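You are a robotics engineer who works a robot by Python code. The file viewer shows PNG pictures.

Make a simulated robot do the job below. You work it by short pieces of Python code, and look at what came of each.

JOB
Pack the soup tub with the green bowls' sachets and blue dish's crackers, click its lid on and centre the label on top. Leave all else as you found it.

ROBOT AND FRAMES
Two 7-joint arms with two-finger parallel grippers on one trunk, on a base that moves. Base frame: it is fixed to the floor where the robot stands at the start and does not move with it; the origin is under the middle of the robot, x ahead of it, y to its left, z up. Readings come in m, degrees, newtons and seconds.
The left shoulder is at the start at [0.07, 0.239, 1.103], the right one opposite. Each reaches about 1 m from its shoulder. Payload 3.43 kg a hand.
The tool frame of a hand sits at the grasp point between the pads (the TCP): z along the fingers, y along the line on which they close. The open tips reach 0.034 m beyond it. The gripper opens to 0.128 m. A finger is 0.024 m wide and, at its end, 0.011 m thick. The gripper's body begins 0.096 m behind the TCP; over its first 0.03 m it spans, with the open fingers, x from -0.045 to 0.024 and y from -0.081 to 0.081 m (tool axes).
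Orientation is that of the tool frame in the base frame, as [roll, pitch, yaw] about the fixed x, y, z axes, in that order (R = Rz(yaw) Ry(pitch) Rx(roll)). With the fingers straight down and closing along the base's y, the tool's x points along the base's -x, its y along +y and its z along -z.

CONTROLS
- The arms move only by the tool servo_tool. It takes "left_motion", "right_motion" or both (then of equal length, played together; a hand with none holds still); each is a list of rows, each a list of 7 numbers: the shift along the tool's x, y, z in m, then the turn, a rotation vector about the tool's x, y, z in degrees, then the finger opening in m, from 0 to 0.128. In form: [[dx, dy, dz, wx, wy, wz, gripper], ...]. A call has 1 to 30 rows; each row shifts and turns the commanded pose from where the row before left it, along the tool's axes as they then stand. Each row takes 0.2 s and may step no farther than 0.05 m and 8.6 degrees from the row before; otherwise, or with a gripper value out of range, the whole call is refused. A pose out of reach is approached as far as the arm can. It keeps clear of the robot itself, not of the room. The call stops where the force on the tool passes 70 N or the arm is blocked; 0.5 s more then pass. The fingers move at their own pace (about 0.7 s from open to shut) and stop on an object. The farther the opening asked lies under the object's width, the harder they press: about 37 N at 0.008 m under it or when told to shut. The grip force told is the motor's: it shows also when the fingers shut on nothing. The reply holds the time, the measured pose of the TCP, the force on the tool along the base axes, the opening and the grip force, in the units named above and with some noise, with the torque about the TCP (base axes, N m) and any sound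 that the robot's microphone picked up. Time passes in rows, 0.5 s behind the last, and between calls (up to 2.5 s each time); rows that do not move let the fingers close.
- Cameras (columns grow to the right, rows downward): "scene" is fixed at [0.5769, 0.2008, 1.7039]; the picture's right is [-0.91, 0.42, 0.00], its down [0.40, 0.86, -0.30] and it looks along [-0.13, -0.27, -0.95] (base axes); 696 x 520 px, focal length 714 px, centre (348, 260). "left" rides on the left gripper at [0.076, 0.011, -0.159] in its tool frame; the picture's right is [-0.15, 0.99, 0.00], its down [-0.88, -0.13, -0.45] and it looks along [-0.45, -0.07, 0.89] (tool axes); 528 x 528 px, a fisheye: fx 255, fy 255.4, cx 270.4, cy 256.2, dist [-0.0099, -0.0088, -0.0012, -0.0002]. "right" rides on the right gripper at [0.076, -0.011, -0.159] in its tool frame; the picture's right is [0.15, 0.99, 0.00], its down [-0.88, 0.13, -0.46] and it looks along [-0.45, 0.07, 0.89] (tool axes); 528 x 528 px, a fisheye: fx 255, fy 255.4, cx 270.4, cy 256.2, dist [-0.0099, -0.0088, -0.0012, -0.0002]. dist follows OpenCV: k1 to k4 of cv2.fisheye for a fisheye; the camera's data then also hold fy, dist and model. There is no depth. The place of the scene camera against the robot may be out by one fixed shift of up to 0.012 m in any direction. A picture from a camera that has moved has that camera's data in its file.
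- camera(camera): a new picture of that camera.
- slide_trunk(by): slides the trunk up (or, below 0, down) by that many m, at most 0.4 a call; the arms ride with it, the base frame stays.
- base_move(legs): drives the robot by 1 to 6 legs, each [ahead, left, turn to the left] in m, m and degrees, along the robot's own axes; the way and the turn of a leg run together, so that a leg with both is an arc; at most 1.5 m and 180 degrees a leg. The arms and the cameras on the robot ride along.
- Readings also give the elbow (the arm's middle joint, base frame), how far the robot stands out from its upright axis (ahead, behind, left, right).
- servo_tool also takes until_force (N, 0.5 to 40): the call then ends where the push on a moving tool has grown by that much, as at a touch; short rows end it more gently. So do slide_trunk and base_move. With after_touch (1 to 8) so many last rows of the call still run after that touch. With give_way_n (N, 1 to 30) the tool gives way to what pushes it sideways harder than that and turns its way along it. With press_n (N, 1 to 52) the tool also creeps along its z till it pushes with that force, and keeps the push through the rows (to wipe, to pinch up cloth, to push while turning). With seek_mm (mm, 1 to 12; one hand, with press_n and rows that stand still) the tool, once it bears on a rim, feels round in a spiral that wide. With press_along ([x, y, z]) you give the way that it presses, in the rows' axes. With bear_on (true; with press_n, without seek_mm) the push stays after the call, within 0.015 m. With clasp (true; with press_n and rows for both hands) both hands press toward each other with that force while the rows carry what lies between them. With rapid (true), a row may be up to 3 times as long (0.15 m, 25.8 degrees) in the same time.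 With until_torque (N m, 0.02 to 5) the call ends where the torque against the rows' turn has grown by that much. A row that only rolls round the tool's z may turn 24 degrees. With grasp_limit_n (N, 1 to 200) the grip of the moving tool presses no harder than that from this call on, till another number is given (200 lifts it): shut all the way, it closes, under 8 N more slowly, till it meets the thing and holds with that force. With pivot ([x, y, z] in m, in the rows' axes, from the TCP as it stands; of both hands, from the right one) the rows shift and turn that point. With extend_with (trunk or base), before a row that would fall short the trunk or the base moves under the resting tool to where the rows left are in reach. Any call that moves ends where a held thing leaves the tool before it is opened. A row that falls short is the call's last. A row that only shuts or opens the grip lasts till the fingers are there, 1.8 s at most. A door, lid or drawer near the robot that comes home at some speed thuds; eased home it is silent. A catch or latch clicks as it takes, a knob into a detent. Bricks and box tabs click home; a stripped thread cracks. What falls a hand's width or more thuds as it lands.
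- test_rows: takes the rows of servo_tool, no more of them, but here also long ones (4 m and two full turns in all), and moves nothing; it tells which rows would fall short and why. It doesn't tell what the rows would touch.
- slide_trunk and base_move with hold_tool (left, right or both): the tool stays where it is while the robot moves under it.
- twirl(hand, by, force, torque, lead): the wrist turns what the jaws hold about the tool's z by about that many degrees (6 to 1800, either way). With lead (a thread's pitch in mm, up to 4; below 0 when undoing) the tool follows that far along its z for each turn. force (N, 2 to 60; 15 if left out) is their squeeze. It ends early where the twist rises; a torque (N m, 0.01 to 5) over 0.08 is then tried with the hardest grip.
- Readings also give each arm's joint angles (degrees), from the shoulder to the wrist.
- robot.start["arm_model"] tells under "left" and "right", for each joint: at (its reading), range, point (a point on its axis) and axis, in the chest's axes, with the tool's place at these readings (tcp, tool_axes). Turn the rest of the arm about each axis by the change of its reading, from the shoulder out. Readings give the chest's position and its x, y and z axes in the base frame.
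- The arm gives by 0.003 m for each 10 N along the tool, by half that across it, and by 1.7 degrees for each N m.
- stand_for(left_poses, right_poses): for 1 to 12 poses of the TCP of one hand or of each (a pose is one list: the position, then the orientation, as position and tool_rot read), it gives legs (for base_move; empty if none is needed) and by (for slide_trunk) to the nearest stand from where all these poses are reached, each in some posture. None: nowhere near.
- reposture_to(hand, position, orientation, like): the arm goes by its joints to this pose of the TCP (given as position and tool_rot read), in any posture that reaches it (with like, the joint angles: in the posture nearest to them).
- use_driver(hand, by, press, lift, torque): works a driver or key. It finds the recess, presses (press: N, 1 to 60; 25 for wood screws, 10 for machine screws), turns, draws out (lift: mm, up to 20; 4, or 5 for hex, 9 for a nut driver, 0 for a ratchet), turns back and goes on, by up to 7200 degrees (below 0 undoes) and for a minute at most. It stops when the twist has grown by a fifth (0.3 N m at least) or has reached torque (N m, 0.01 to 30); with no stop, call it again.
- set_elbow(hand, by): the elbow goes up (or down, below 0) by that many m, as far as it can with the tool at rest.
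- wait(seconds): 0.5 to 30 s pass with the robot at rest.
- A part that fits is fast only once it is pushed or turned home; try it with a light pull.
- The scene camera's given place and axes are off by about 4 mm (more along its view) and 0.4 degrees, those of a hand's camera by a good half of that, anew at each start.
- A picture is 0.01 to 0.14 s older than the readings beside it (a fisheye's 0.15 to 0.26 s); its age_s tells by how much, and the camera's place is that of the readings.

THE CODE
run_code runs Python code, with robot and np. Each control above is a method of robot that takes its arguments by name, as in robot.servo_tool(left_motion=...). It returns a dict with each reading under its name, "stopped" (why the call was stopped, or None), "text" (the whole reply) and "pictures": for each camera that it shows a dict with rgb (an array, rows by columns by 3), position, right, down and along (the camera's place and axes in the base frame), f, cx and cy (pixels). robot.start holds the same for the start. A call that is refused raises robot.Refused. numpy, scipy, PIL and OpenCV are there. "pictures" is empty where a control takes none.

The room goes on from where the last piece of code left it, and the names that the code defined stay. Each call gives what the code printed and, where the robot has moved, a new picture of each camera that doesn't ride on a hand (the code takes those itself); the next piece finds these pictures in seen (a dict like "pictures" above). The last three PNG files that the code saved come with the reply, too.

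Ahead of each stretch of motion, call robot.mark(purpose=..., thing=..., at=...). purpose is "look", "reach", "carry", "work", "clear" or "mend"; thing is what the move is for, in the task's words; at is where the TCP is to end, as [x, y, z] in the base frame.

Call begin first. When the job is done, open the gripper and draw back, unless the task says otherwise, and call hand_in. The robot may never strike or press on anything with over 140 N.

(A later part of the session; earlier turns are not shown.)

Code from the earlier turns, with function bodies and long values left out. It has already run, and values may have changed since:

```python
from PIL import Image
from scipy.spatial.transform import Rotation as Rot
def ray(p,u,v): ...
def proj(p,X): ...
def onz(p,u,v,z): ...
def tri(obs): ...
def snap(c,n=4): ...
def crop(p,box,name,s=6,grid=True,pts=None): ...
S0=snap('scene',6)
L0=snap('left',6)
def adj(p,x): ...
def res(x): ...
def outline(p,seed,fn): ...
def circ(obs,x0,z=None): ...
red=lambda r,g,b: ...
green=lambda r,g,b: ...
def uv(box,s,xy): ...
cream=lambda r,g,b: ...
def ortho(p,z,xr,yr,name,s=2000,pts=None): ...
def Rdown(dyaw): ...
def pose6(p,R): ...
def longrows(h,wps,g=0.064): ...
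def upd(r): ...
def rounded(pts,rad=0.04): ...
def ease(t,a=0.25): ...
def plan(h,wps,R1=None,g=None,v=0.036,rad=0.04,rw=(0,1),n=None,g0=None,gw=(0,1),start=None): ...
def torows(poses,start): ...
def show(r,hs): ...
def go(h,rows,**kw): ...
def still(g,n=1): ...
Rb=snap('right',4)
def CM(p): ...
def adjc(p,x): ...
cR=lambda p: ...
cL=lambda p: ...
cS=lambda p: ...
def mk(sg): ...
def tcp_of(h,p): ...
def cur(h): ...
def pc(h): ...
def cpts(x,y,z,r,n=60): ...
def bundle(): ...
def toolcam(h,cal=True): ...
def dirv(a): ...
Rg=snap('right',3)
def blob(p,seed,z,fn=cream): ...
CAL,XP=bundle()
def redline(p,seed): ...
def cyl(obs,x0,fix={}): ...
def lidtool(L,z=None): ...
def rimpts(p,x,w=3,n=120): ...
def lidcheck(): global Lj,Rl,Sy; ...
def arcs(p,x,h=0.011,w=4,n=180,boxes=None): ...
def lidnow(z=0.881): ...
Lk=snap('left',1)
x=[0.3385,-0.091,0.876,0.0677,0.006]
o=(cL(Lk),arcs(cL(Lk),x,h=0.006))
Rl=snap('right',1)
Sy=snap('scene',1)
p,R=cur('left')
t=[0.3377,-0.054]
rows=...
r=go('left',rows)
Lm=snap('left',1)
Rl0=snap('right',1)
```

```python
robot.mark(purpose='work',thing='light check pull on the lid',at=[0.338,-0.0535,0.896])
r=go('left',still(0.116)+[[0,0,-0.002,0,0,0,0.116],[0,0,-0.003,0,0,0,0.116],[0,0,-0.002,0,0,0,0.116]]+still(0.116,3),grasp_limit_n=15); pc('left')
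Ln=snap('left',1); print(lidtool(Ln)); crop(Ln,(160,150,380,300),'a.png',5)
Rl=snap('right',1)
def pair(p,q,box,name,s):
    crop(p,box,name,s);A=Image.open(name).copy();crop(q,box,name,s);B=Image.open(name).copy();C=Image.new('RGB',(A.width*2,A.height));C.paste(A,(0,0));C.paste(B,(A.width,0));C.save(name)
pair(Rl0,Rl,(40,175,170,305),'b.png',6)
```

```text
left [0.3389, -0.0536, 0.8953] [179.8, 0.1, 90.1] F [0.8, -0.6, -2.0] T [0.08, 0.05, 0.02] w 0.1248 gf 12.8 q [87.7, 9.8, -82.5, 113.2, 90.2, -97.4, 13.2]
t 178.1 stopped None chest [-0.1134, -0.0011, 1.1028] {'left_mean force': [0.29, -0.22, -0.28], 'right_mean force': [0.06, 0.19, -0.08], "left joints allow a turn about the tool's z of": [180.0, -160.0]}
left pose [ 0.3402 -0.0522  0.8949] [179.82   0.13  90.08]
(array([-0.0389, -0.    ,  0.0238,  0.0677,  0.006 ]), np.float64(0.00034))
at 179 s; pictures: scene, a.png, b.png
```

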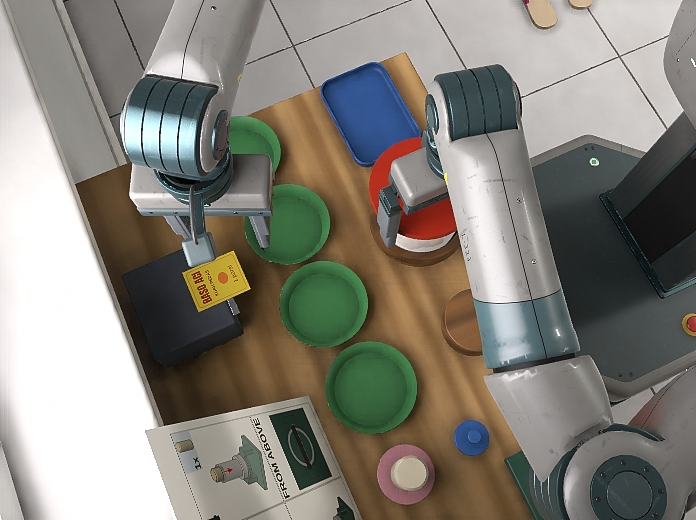

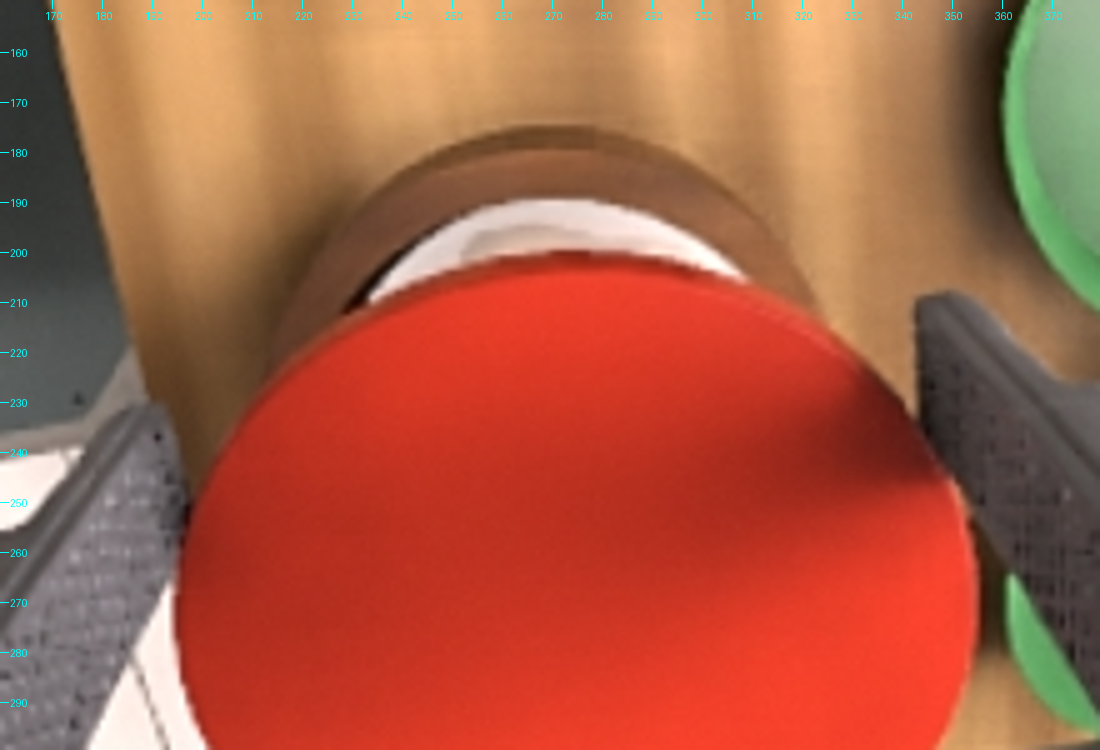

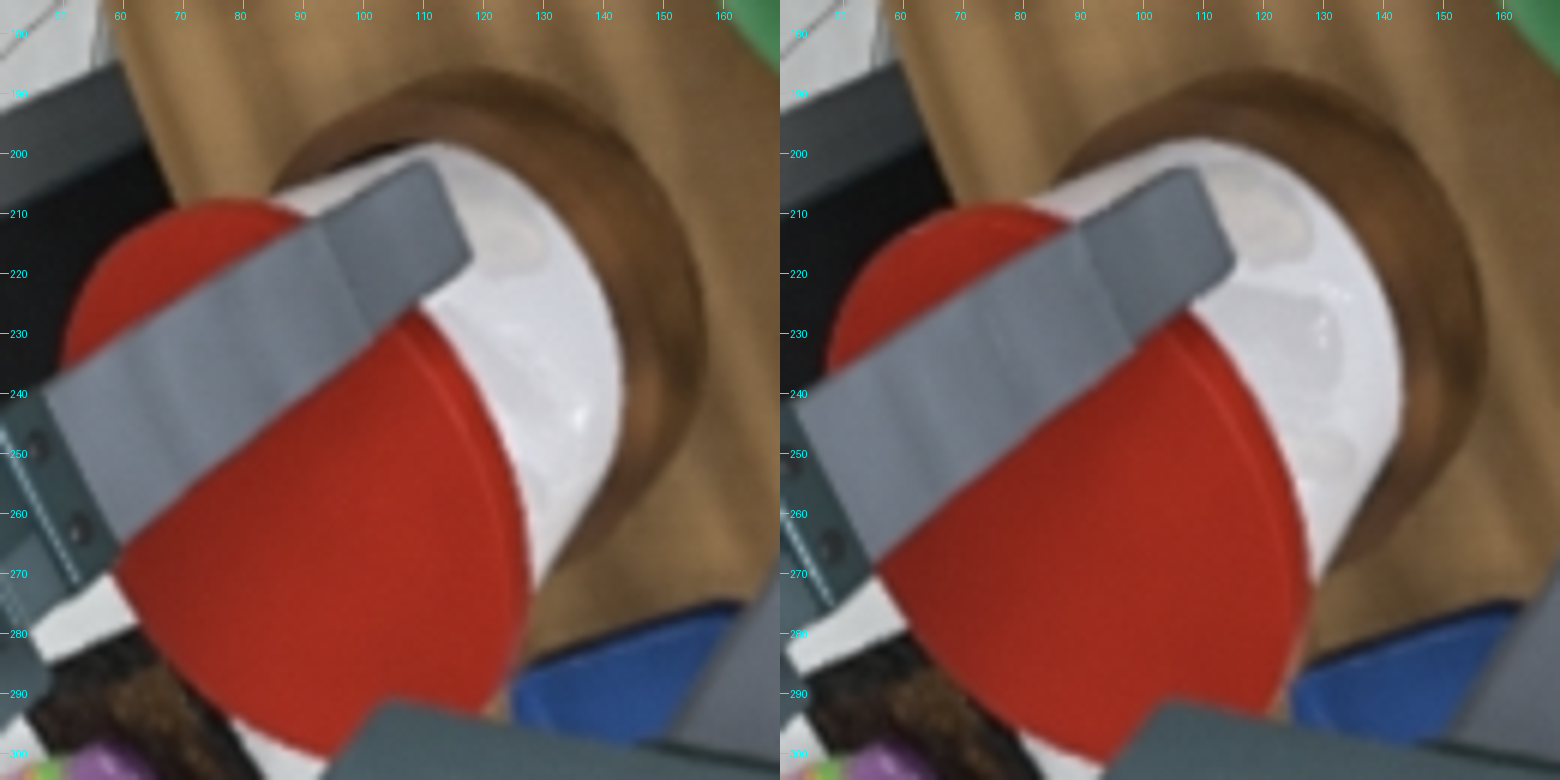

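```python
robot.mark(purpose='work',thing='set the lidded tub back after the check pull',at=[0.338,-0.0535,0.889])
r=go('left',[[0,-0.0005,0.002,0,0,0,0.116],[0,-0.0005,0.003,0,0,0,0.116],[0,0,0.0012,0,0,0,0.116]]+still(0.128),grasp_limit_n=15); pc('left')
p,R=cur('left'); t=[0.36,0.20,0.96]
if r['left_gripper_width']>0.127:
    robot.mark(purpose='clear',thing='lid of the soup tub',at=t)
    r=go('left',plan('left',[(p[0],p[1]+0.03,p[2]+0.012),t],Rdown(-90),g=0.128,rad=0.02),grasp_limit_n=200)
Rm=snap('right',3); crop(Rm,(245,130,355,240),'a.png',9); Sz=snap('scene',3)
crop(Sz,(360,120,495,275),'c.png',6)
pair(Rl0,Rm,(40,175,170,305),'b.png',6)
x=[0.3385,-0.091,0.875,0.0677,0.011]
print(cyl([(cS(Sz),arcs(cS(Sz),x))],x,{2:0.875,4:0.011}))
for k in 'ABCD': print(k,XP[k])
```

```text
left [0.3381, -0.055, 0.8892] [179.8, 0.1, 90.1] F [0.0, 0.7, 0.0] T [0.01, 0.01, 0.0] w 0.1278 gf 0.0 q [87.2, 9.7, -83.0, 113.5, 89.6, -97.1, 13.5]
t 180.0 stopped None chest [-0.1135, -0.0011, 1.1028] {"left joints allow a turn about the tool's z of": [180.0, -160.0]}
left pose [ 0.3379 -0.053   0.8897] [179.88   0.05  90.06]
left [0.3601, 0.198, 0.9601] [180.0, 0.5, 89.9] F [-0.1, 0.7, 0.4] T [0.0, -0.02, -0.01] w 0.1278 gf 0.0 q [94.4, 45.3, -78.7, 125.7, 100.7, -99.4, -8.5]
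t 183.4 stopped None chest [-0.1142, 0.0002, 1.103] {"left joints allow a turn about the tool's z of": [160.0, -180.0]}
(array([ 0.3387, -0.0889,  0.875 ,  0.0679,  0.011 ]), np.float64(0.00016))
A [ 0.58868383 -0.1289846   0.83289891]
B [ 0.58765181 -0.07255319  0.83316933]
C [ 0.65837314 -0.07193594  0.83333581]
D [ 0.65901199 -0.12846149  0.83375145]
at 184 s; pictures: scene, a.png, c.png, b.png
```

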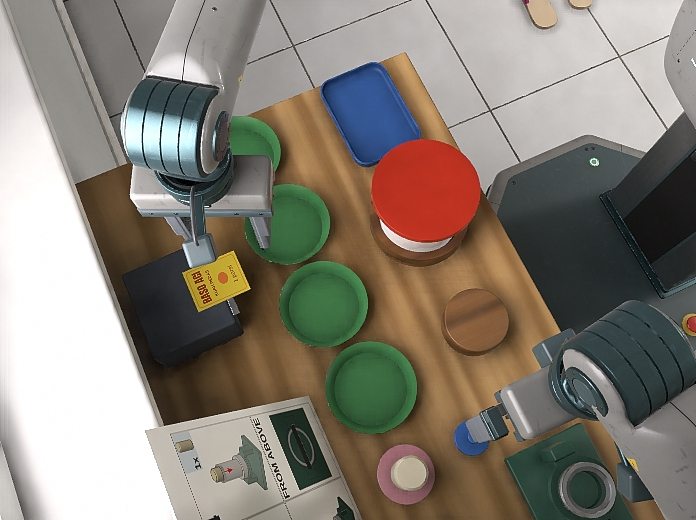

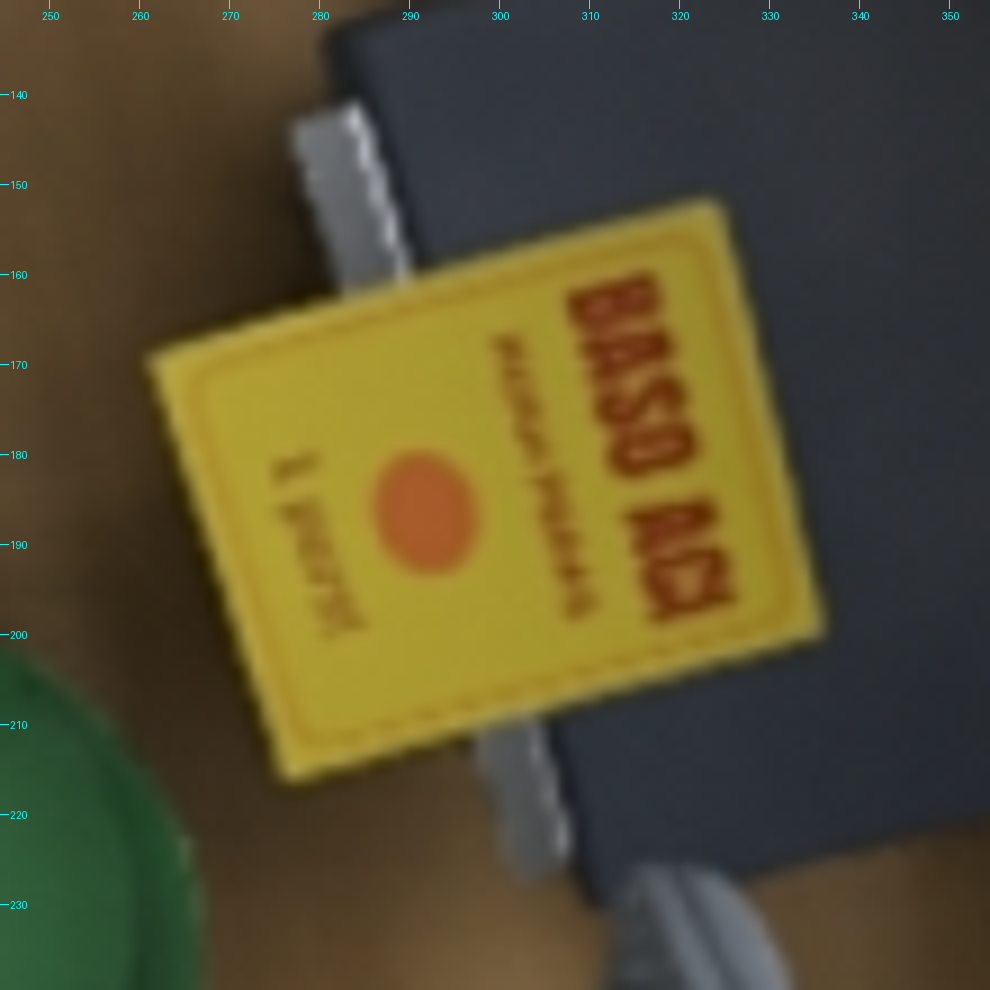

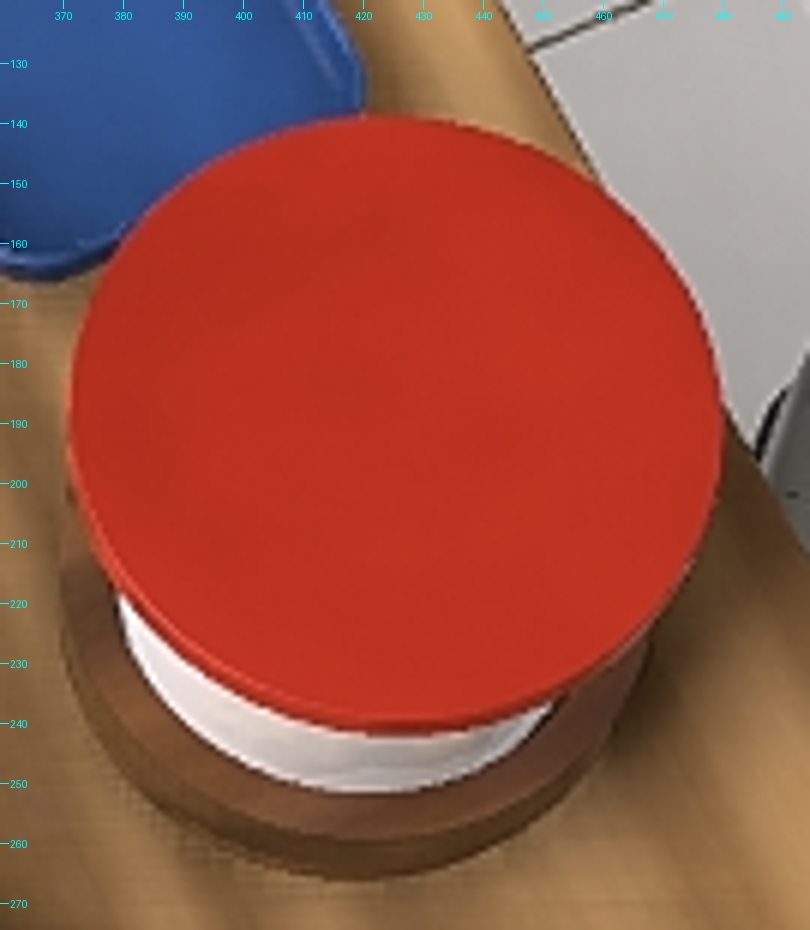

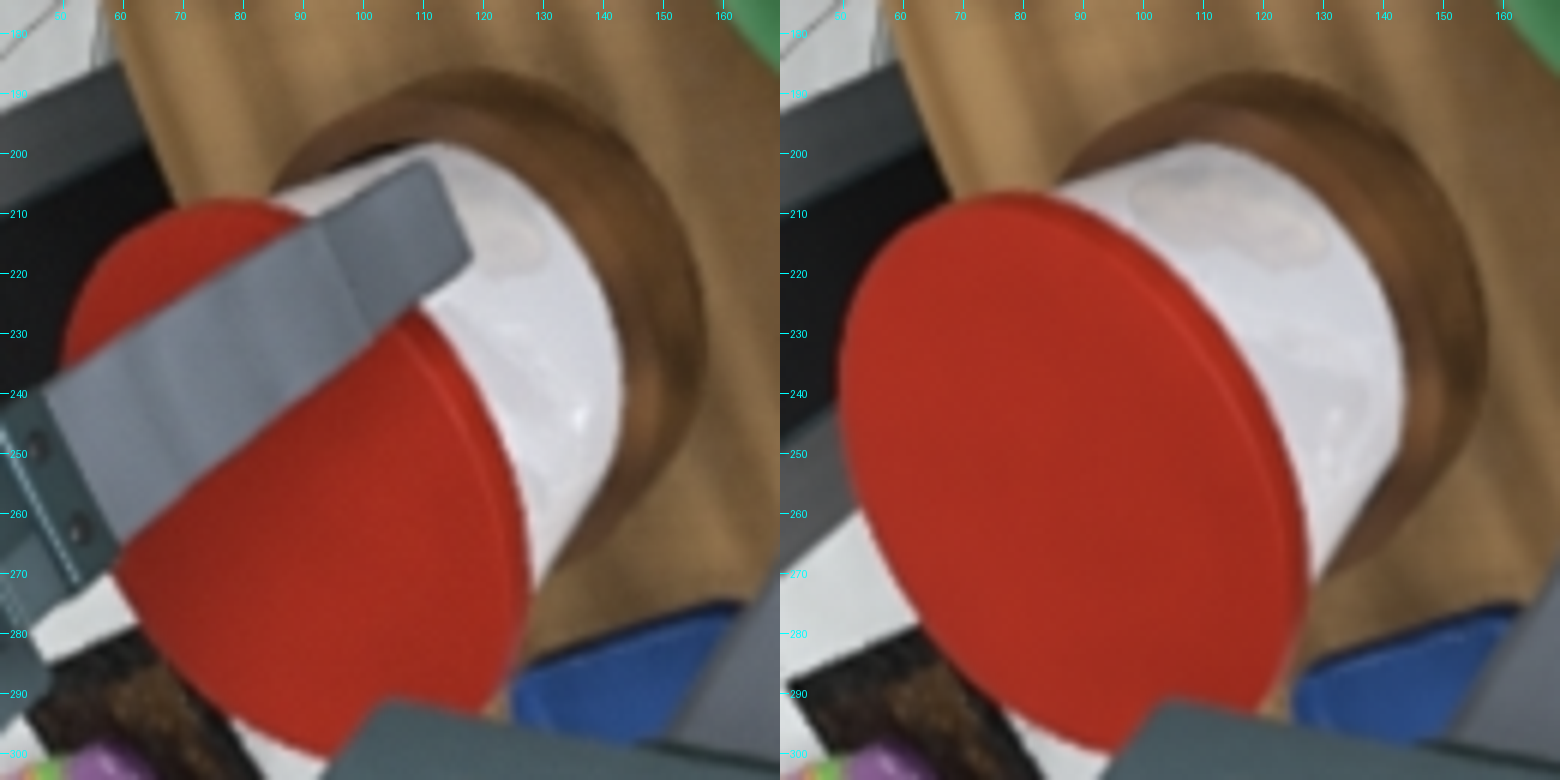

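```python
print('plate',tri([(cR(Rm),276.7,143),(cR(Rg),411,217.5),(cS(S0),239.5,312)]),tri([(cR(Rm),302,227),(cR(Rg),428.5,311.5),(cR(Rb),411,71.3)]))
print('box corner',tri([(cR(Rm),284,135),(cR(Rg),421,201.5),(cL(L0),105,221)]))
t=[0.601,-0.1007]
rows=plan('right',[(*t,0.91),(*t,0.882)],Rdown(-179.5),g=0.07,rad=0.025,rw=(0,0.9))
print(len(rows),robot.test_rows(right_motion=rows)['text'])
robot.mark(purpose='reach',thing='label on the dispenser',at=[*t,0.862])
r=go('right',rows); pc('right')
Rn=snap('right',2); crop(Rn,(0,0,528,528),'a.png',2); crop(Rn,(200,130,350,280),'b.png',7,pts=proj(cR(Rn),np.array([XP[k] for k in 'ABCD'])))
```

```text
plate (array([ 0.6116, -0.05  ,  0.8329]), [[0.1, -0.4], [-0.3, 0.1], [-0.1, -0.3]]) (array([ 0.6128, -0.1503,  0.8325]), [[0.1, -0.2], [0.1, 0.2], [-0.3, -0.0]])
box corner (array([ 0.6229, -0.0434,  0.831 ]), [[1.3, -1.2], [-1.2, 1.0], [-0.4, -0.2]])
11 every row is in reach
right [0.6004, -0.1005, 0.8805] [179.9, -0.1, 0.8] F [-0.6, 0.2, 0.0] T [-0.03, 0.02, 0.01] w 0.0699 gf 0.0 q [89.7, 19.2, -86.5, 72.2, -91.7, 93.1, 52.2]
t 190.4 stopped None chest [-0.1142, 0.0003, 1.103] {"right joints allow a turn about the tool's z of": [120.0, -220.0]}
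right pose [ 0.6012 -0.1018  0.8819] [179.83  -0.08   0.53]
at 191 s; pictures: scene, a.png, b.png
```

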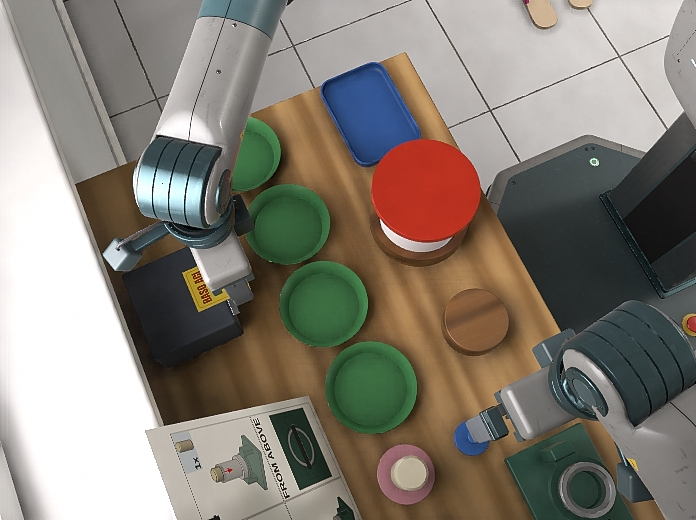

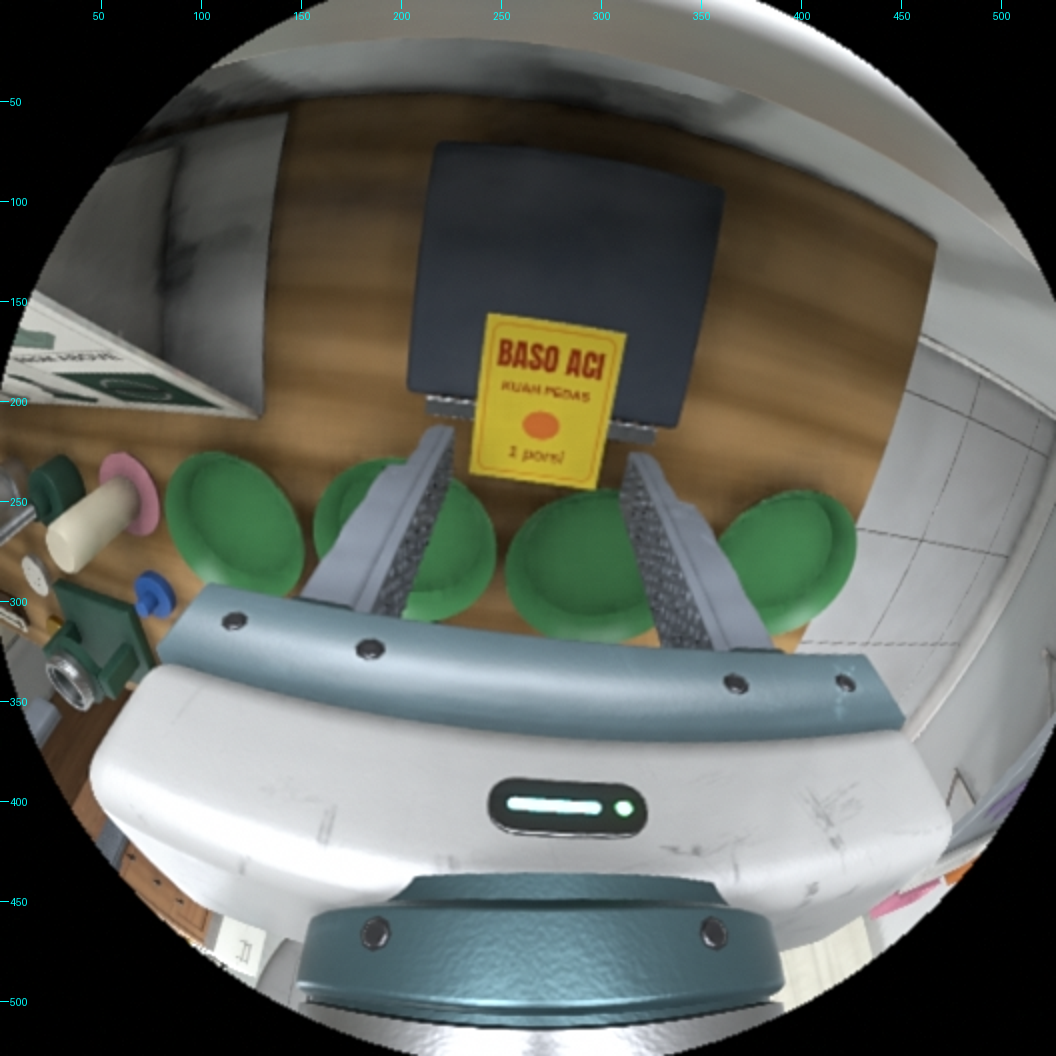

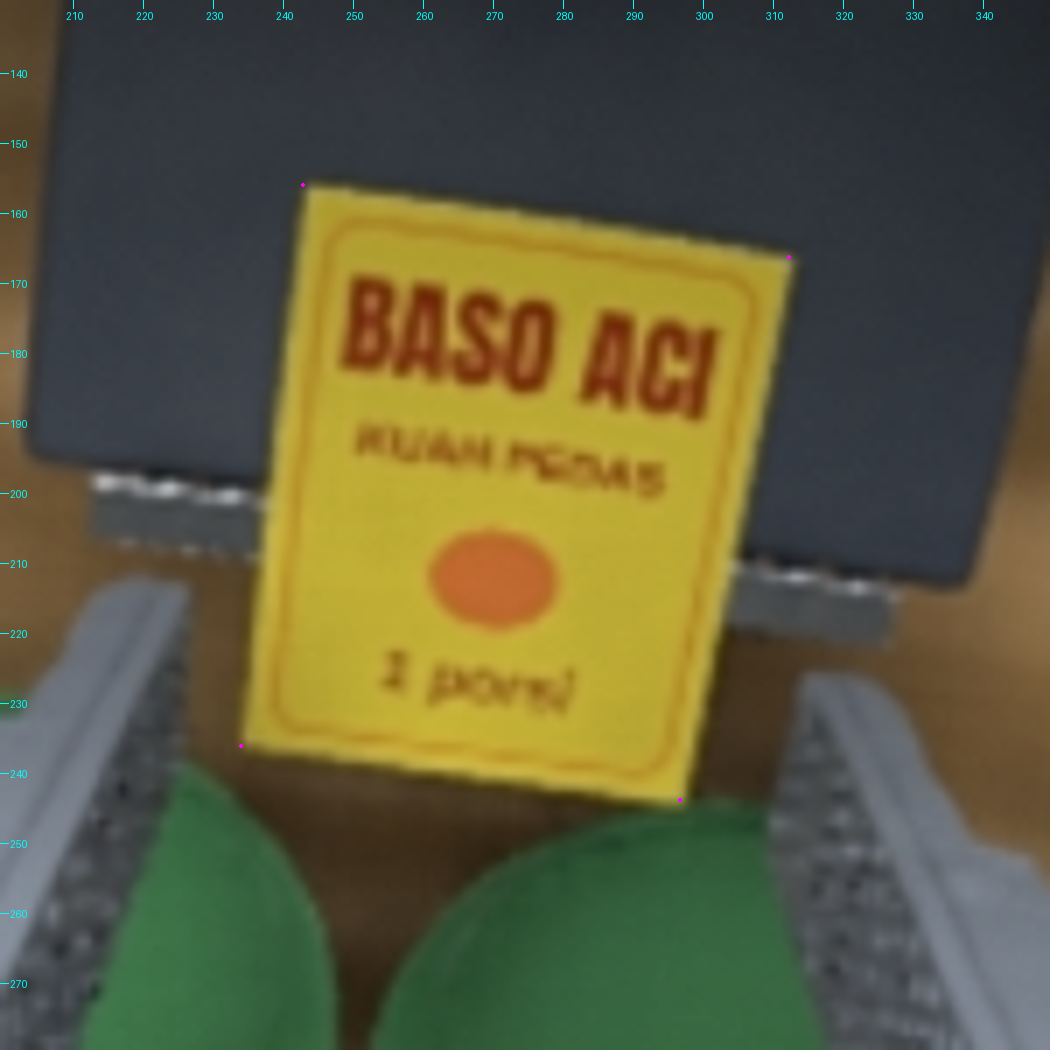

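```python
cmd=(np.array([0.601,-0.1010,0.8818]),cur('right')[1])
t=[0.5965,-0.1009]
robot.mark(purpose='reach',thing='label on the dispenser',at=[*t,0.8615])
r=go('right',plan('right',[(*t,0.873),(*t,0.8615)],Rdown(-179.5),g=0.066,rad=0.005,n=5,start=cmd),until_force=3); pc('right')
Ro=snap('right',1); crop(Ro,(200,130,350,280),'a.png',6)
if r['stopped'] is None:
    r=go('right',still(0.051),grasp_limit_n=4); pc('right')
    Rp=snap('right',2); crop(Rp,(200,130,350,280),'b.png',6)
    Lx=snap('left',2); crop(Lx,(380,250,528,400),'c.png',6)
```

```text
right [0.5961, -0.1015, 0.8619] [-179.8, -0.1, 0.7] F [0.0, -0.5, 0.2] T [0.01, -0.03, 0.01] w 0.0662 gf 0.0 q [88.1, 19.9, -86.9, 73.6, -92.6, 91.5, 53.0]
t 194.9 stopped None chest [-0.1142, 0.0003, 1.103] {"right joints allow a turn about the tool's z of": [120.0, -220.0]}
right pose [ 0.5979 -0.1015  0.8626] [-179.82   -0.1     0.64]
right [0.5968, -0.1004, 0.8624] [-179.8, 0.1, 0.7] F [-1.2, 2.2, 0.9] T [0.03, 0.04, -0.05] w 0.0558 gf 6.9 q [88.1, 19.7, -86.9, 73.4, -92.5, 91.6, 52.9]
t 196.5 stopped None chest [-0.1144, 0.0006, 1.103] {'left_mean force': [-0.05, -0.15, -0.12], 'right_mean force': [-0.31, 0.54, 0.0], "right joints allow a turn about the tool's z of": [120.0, -220.0]}
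right pose [ 0.5963 -0.1002  0.8612] [-179.8     0.17    0.65]
at 197 s; pictures: scene, a.png, b.png, c.png
```

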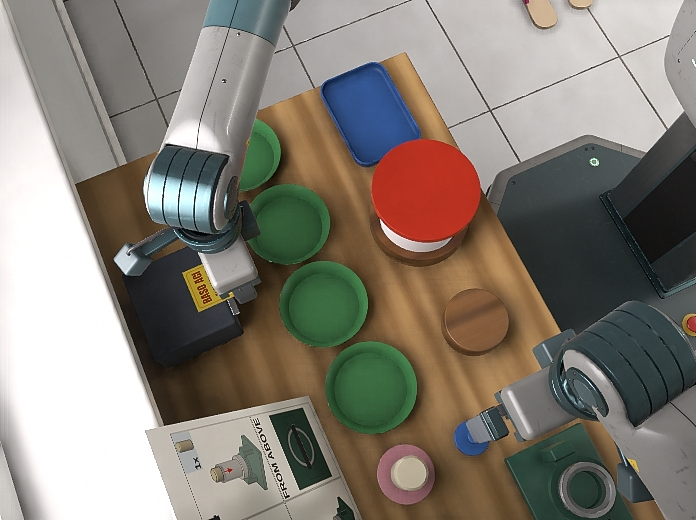

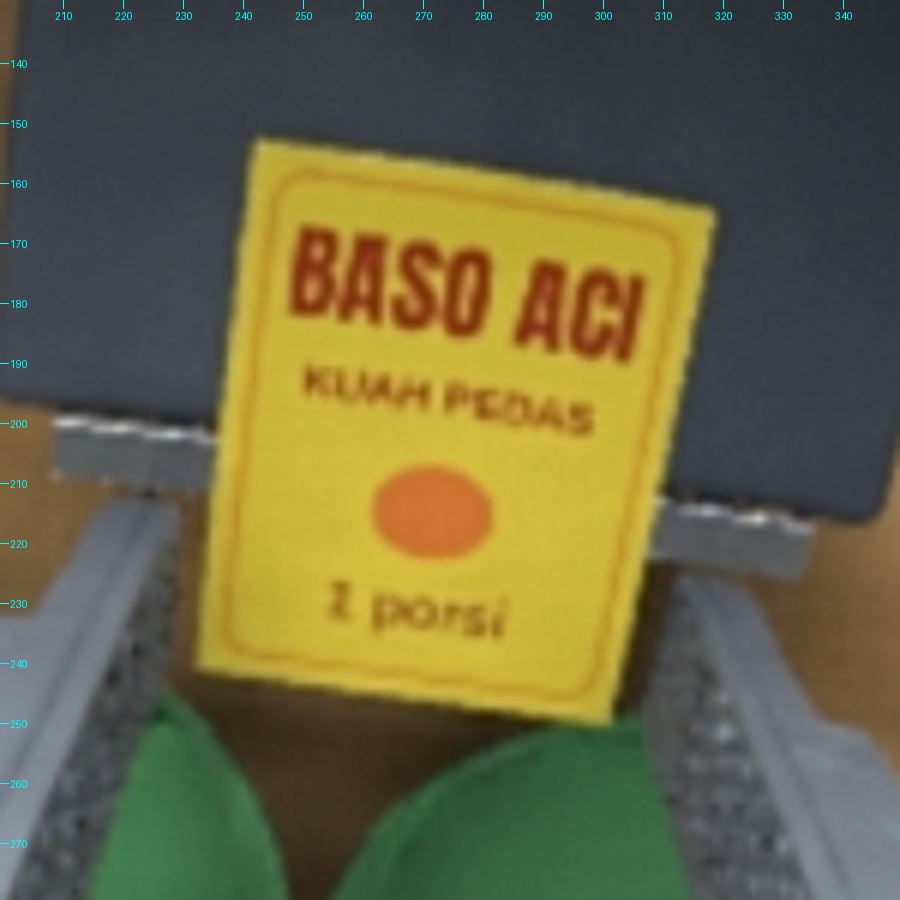

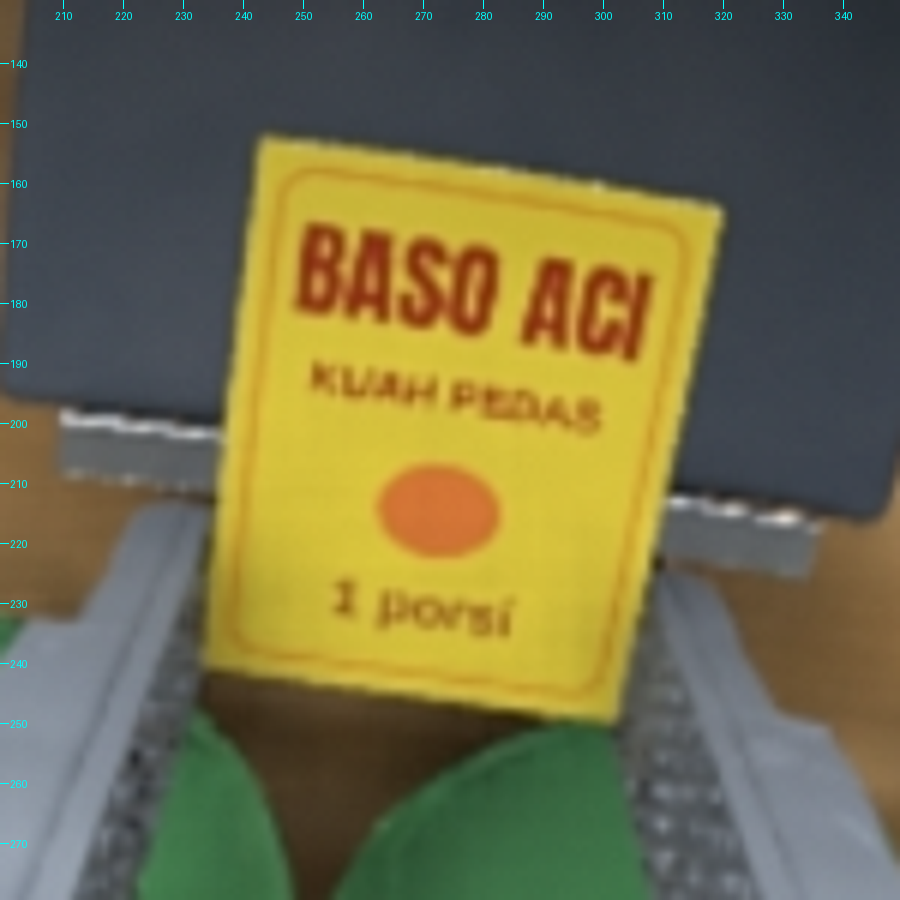

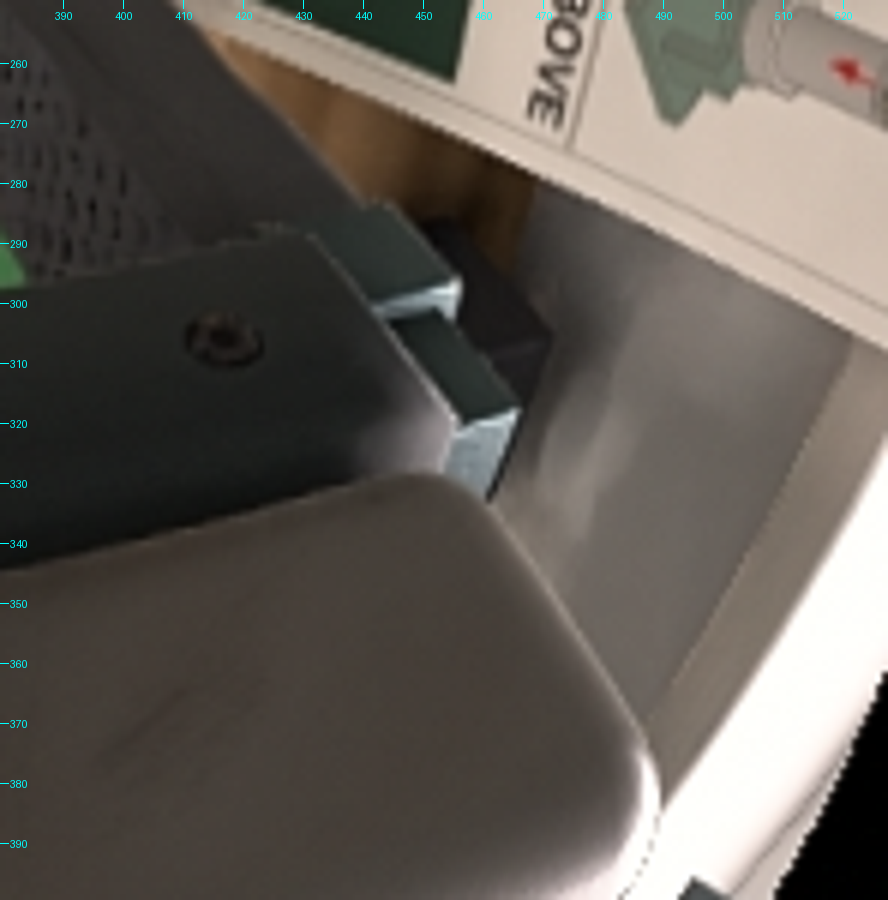

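```python
p,R=cur('right')
robot.mark(purpose='work',thing='draw the label off the dispenser',at=[p[0]-0.016,p[1],p[2]+0.006])
rows=still(0.046)+[[-0.002,0,-0.0005,0,0,0,0.046]]*4+[[-0.004,0,-0.002,0,0,0,0.046]]*2
r=go('right',rows,grasp_limit_n=10,until_force=10); pc('right')
Rq=snap('right',2); crop(Rq,(200,130,350,280),'b.png',6)
```

```text
right [0.5811, -0.1014, 0.8677] [-179.9, -0.1, 0.7] F [-0.5, -1.3, 0.2] T [-0.02, 0.03, 0.0] w 0.0467 gf 0.4 q [88.4, 21.4, -86.6, 77.9, -92.3, 92.0, 55.7]
t 202.4 stopped stopped in row 7 (right hand): the held thing left the tool; the commanded pose is now the measured one chest [-0.1143, 0.0002, 1.103] {"right joints allow a turn about the tool's z of": [120.0, -220.0], 'stopped in row 7 (right hand)': 'the held thing left the tool; the commanded pose is now the measured one'}
right pose [ 0.581  -0.1016  0.8676] [-179.91    0.02    0.56]
at 203 s; pictures: scene, b.png
```

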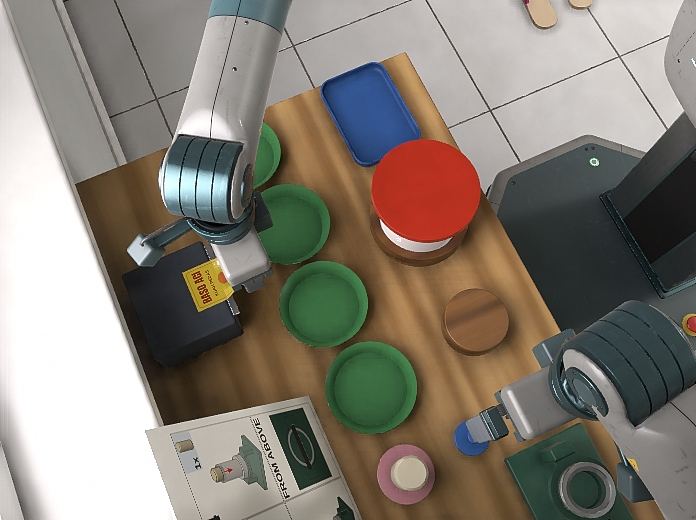

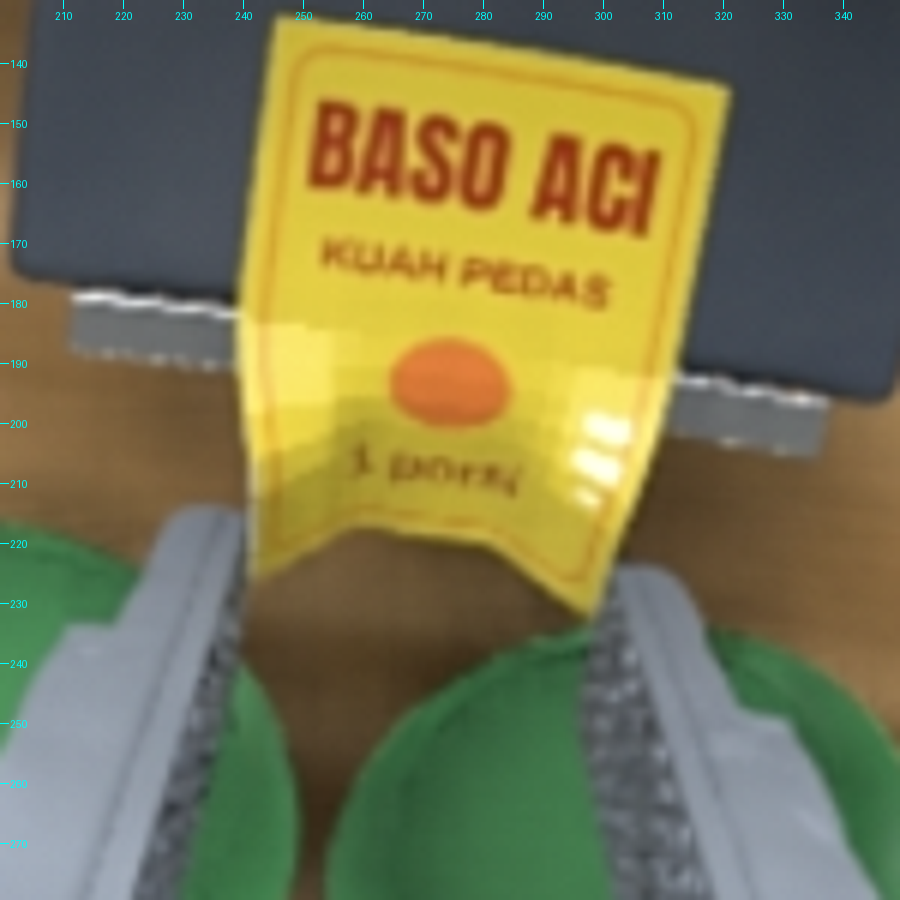

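```python
def Rp_(th,yaw): return Rot.from_euler('z',yaw,degrees=True)*Rot.from_euler('y',-(90-th),degrees=True)*Rdown(-90)
print(Rp_(40,0).as_matrix().round(2))
TIP=np.array([0,0,0.034])
def tipplan(h,wps,R1=None,g=None,rad=0.02,rw=(0,1),n=10,gs=None,start=None):
    p0,Rs=start or cur(h); R1=Rs if R1 is None else R1
    path,s=rounded([p0+Rs.apply(TIP)]+list(wps),rad); rv=(R1*Rs.inv()).as_rotvec(); poses=[]
    for i,t in enumerate(np.arange(1,n+1)/n):
        q=np.array([np.interp(ease(t)*s[-1],s,path[:,k]) for k in range(3)])
        Q=Rot.from_rotvec(rv*ease((t-rw[0])/(rw[1]-rw[0]),0.15))*Rs
        poses.append((q-Q.apply(TIP),Q,g if gs is None else gs[min(i,len(gs)-1)]))
    global LASTCMD; LASTCMD=poses[-1][:2]
    return torows(poses,(p0,Rs))
Ra_,Rb_=Rp_(40,0.5),Rp_(25,90)
print(robot.test_rows(right_motion=longrows('right',[(np.array([0.575,-0.1,0.86])-Ra_.apply(TIP),Ra_),(np.array([0.605,-0.1,0.8325])-Ra_.apply(TIP),Ra_),(np.array([0.625,-0.1,0.89])-Ra_.apply(TIP),Ra_),(np.array([0.338,-0.11,0.94])-Rb_.apply(TIP),Rb_),(np.array([0.338,-0.11,0.885])-Rb_.apply(TIP),Rb_),(np.array([0.338,-0.20,0.93])-Rb_.apply(TIP),Rb_)]))['text'])
rows=still(0.066)+tipplan('right',[(0.56,-0.1015,0.85),(0.56,-0.101,0.872),(0.582,-0.1008,0.852)],Ra_,gs=[0.066]*5+[0.036],rad=0.012,rw=(0.15,0.95),n=19)
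print(max(np.linalg.norm(r[3:6]) for r in rows),robot.test_rows(right_motion=rows)['text'])
```

```text
[[ 0.    0.64  0.77]
 [ 1.   -0.   -0.  ]
 [ 0.    0.77 -0.64]]
every row is in reach
7.762755269000459 every row is in reach
at 206 s; pictures: scene
```

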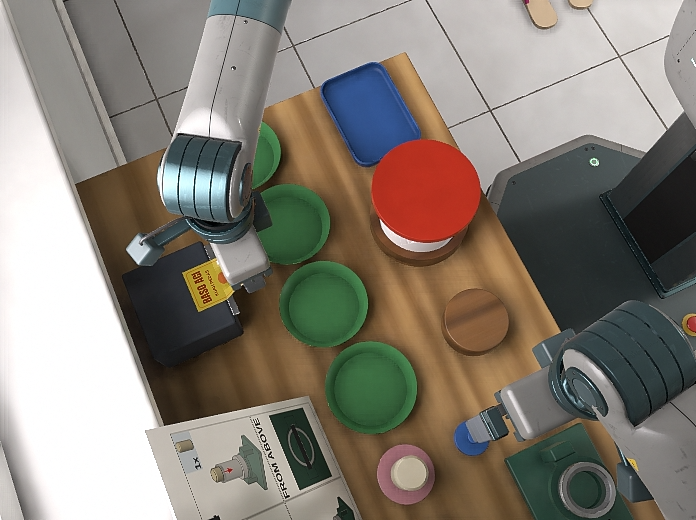

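```python
robot.mark(purpose='mend',thing='label: grip it anew by its free end',at=[float(v) for v in LASTCMD[0]])
r=go('right',rows,grasp_limit_n=200); pc('right'); print(LASTCMD[0])
Rr=snap('right',2); crop(Rr,(0,0,528,528),'a.png',2); crop(Rr,(200,130,370,290),'b.png',6,pts=proj(cR(Rr),np.array([XP[k] for k in 'ABCD'])))
Sx=snap('scene',2); crop(Sx,(160,210,310,350),'c.png',6,pts=proj(cS(Sx),np.array([XP[k] for k in 'ABCD'])))
```

```text
right [0.5553, -0.1009, 0.8735] [129.7, 0.2, 90.6] F [0.3, -0.2, 0.7] T [0.0, 0.0, 0.02] w 0.0358 gf 0.1 q [96.5, 29.1, -111.5, 120.0, -146.3, 78.4, 14.4]
t 210.6 stopped None chest [-0.1142, 0.0007, 1.1051] {"right joints allow a turn about the tool's z of": [200.0, -220.0]}
right pose [ 0.5552 -0.1012  0.8749] [129.72   0.27  90.55]
[ 0.55595548 -0.10102729  0.87385478]
at 212 s; pictures: scene, a.png, b.png, c.png
```

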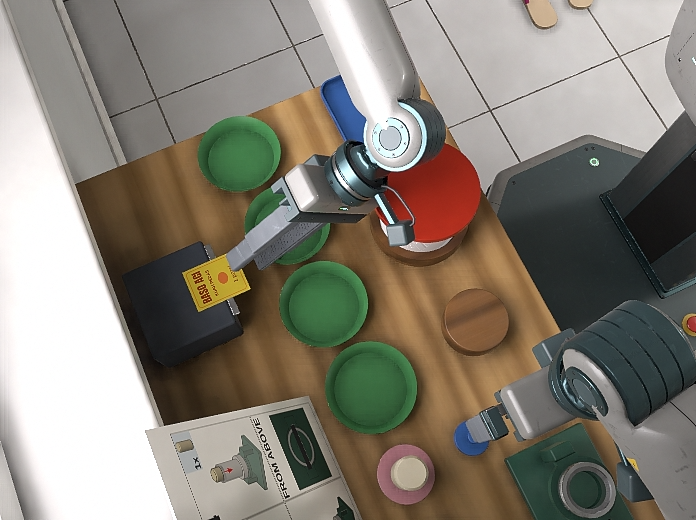

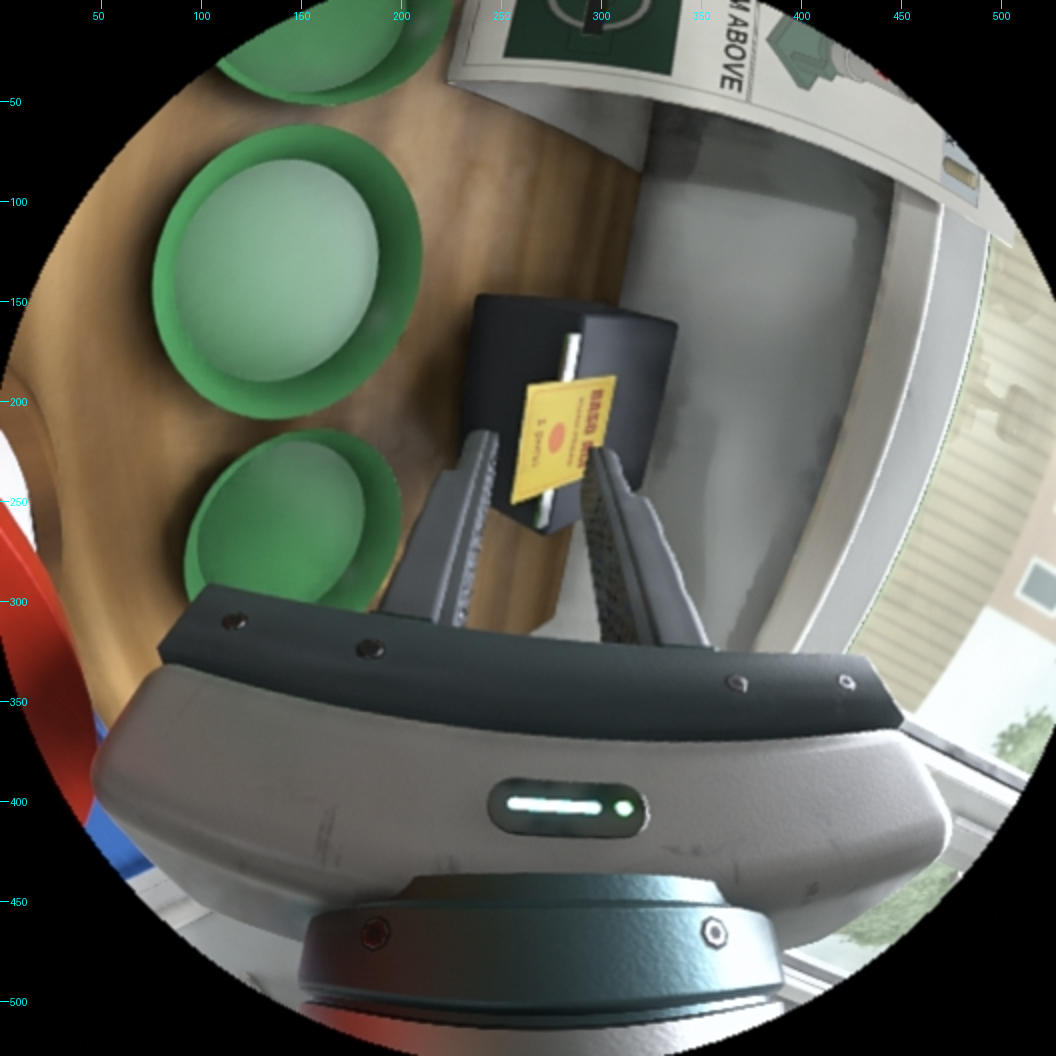

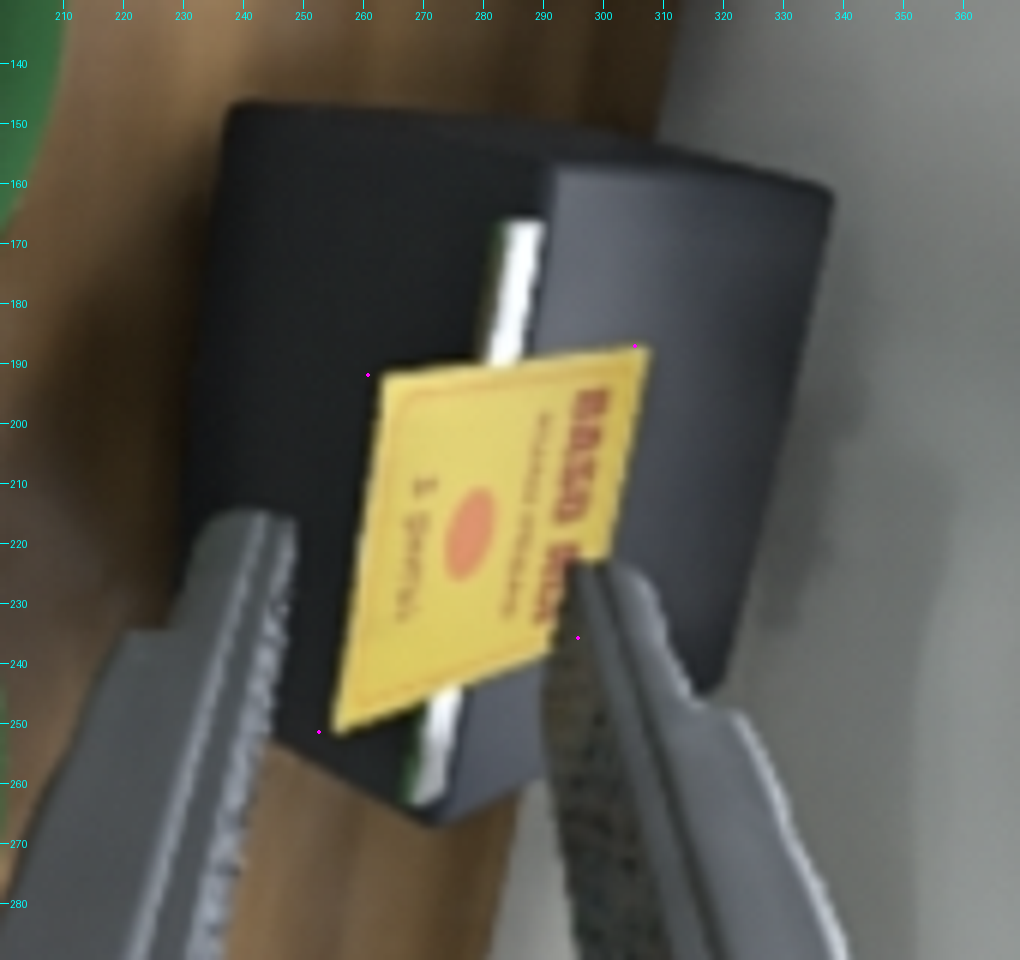

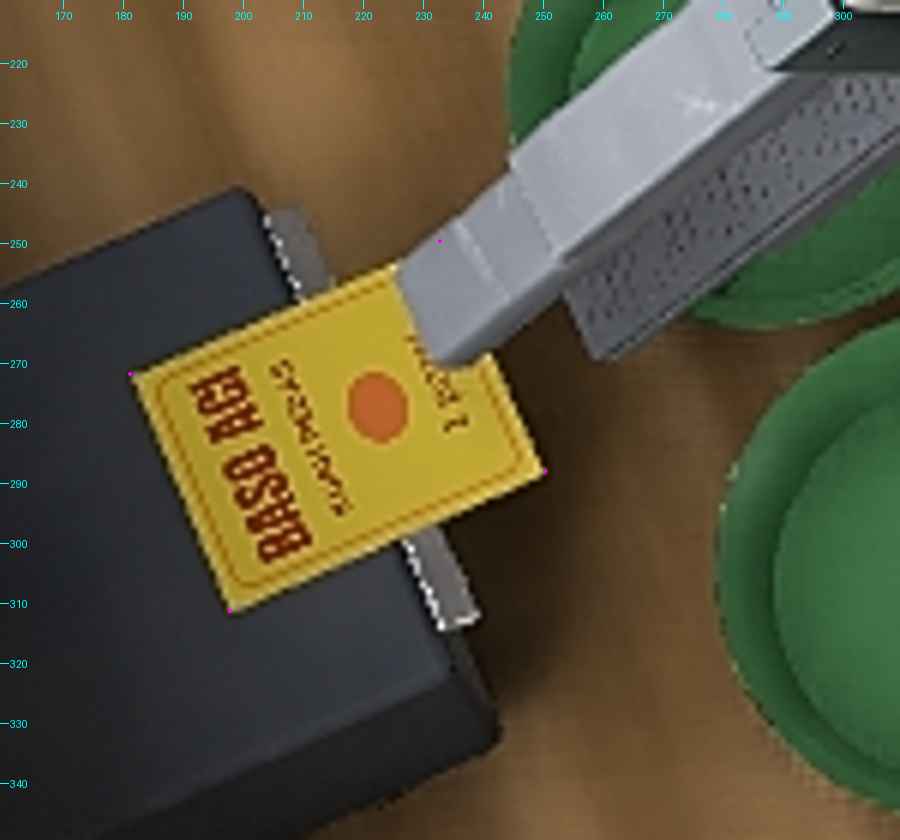

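```python
rows=tipplan('right',[(0.6088,-0.1005,0.8352)],Ra_,g=0.036,n=5,start=LASTCMD)
robot.mark(purpose='reach',thing='free end of the label',at=[float(v) for v in LASTCMD[0]])
r=go('right',rows,until_force=4); p,R=cur('right'); print('tip',p+R.apply(TIP))
Rs=snap('right',1); crop(Rs,(200,130,370,290),'a.png',6)
if r['stopped'] is None:
    r=go('right',still(0.02)+still(0.008)+still(0.0))
    Rt=snap('right',2); crop(Rt,(200,130,370,290),'b.png',6); p,R=tcp_of('right',Rt); print('tip',p+R.apply(TIP))
Sx=snap('scene',2); crop(Sx,(160,210,310,350),'c.png',6)
```

```text
right [0.581, -0.0997, 0.8573] [129.7, 0.2, 90.6] F [0.9, -0.1, 0.6] T [-0.01, -0.04, -0.01] w 0.0358 gf 0.1 q [94.6, 28.3, -111.7, 114.5, -147.4, 74.7, 12.4]
t 213.6 stopped None chest [-0.114, 0.0007, 1.1051] {"right joints allow a turn about the tool's z of": [200.0, -210.0]}
tip [ 0.60794079 -0.10098879  0.83556509]
right [0.5826, -0.1006, 0.8603] [128.9, 0.0, 90.4] F [3.5, 0.4, 8.2] T [0.07, -0.36, -0.01] w 0.0006 gf 36.9 q [94.6, 28.3, -111.6, 114.5, -148.1, 75.0, 12.8]
t 216.0 stopped None chest [-0.1145, 0.0008, 1.1052] {'left_mean force': [0.09, -0.11, -0.04], 'right_mean force': [-0.21, -0.08, 2.65], "right joints allow a turn about the tool's z of": [200.0, -210.0]}
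tip [ 0.60999867 -0.09971916  0.83922874]
at 217 s; pictures: scene, a.png, b.png, c.png
```

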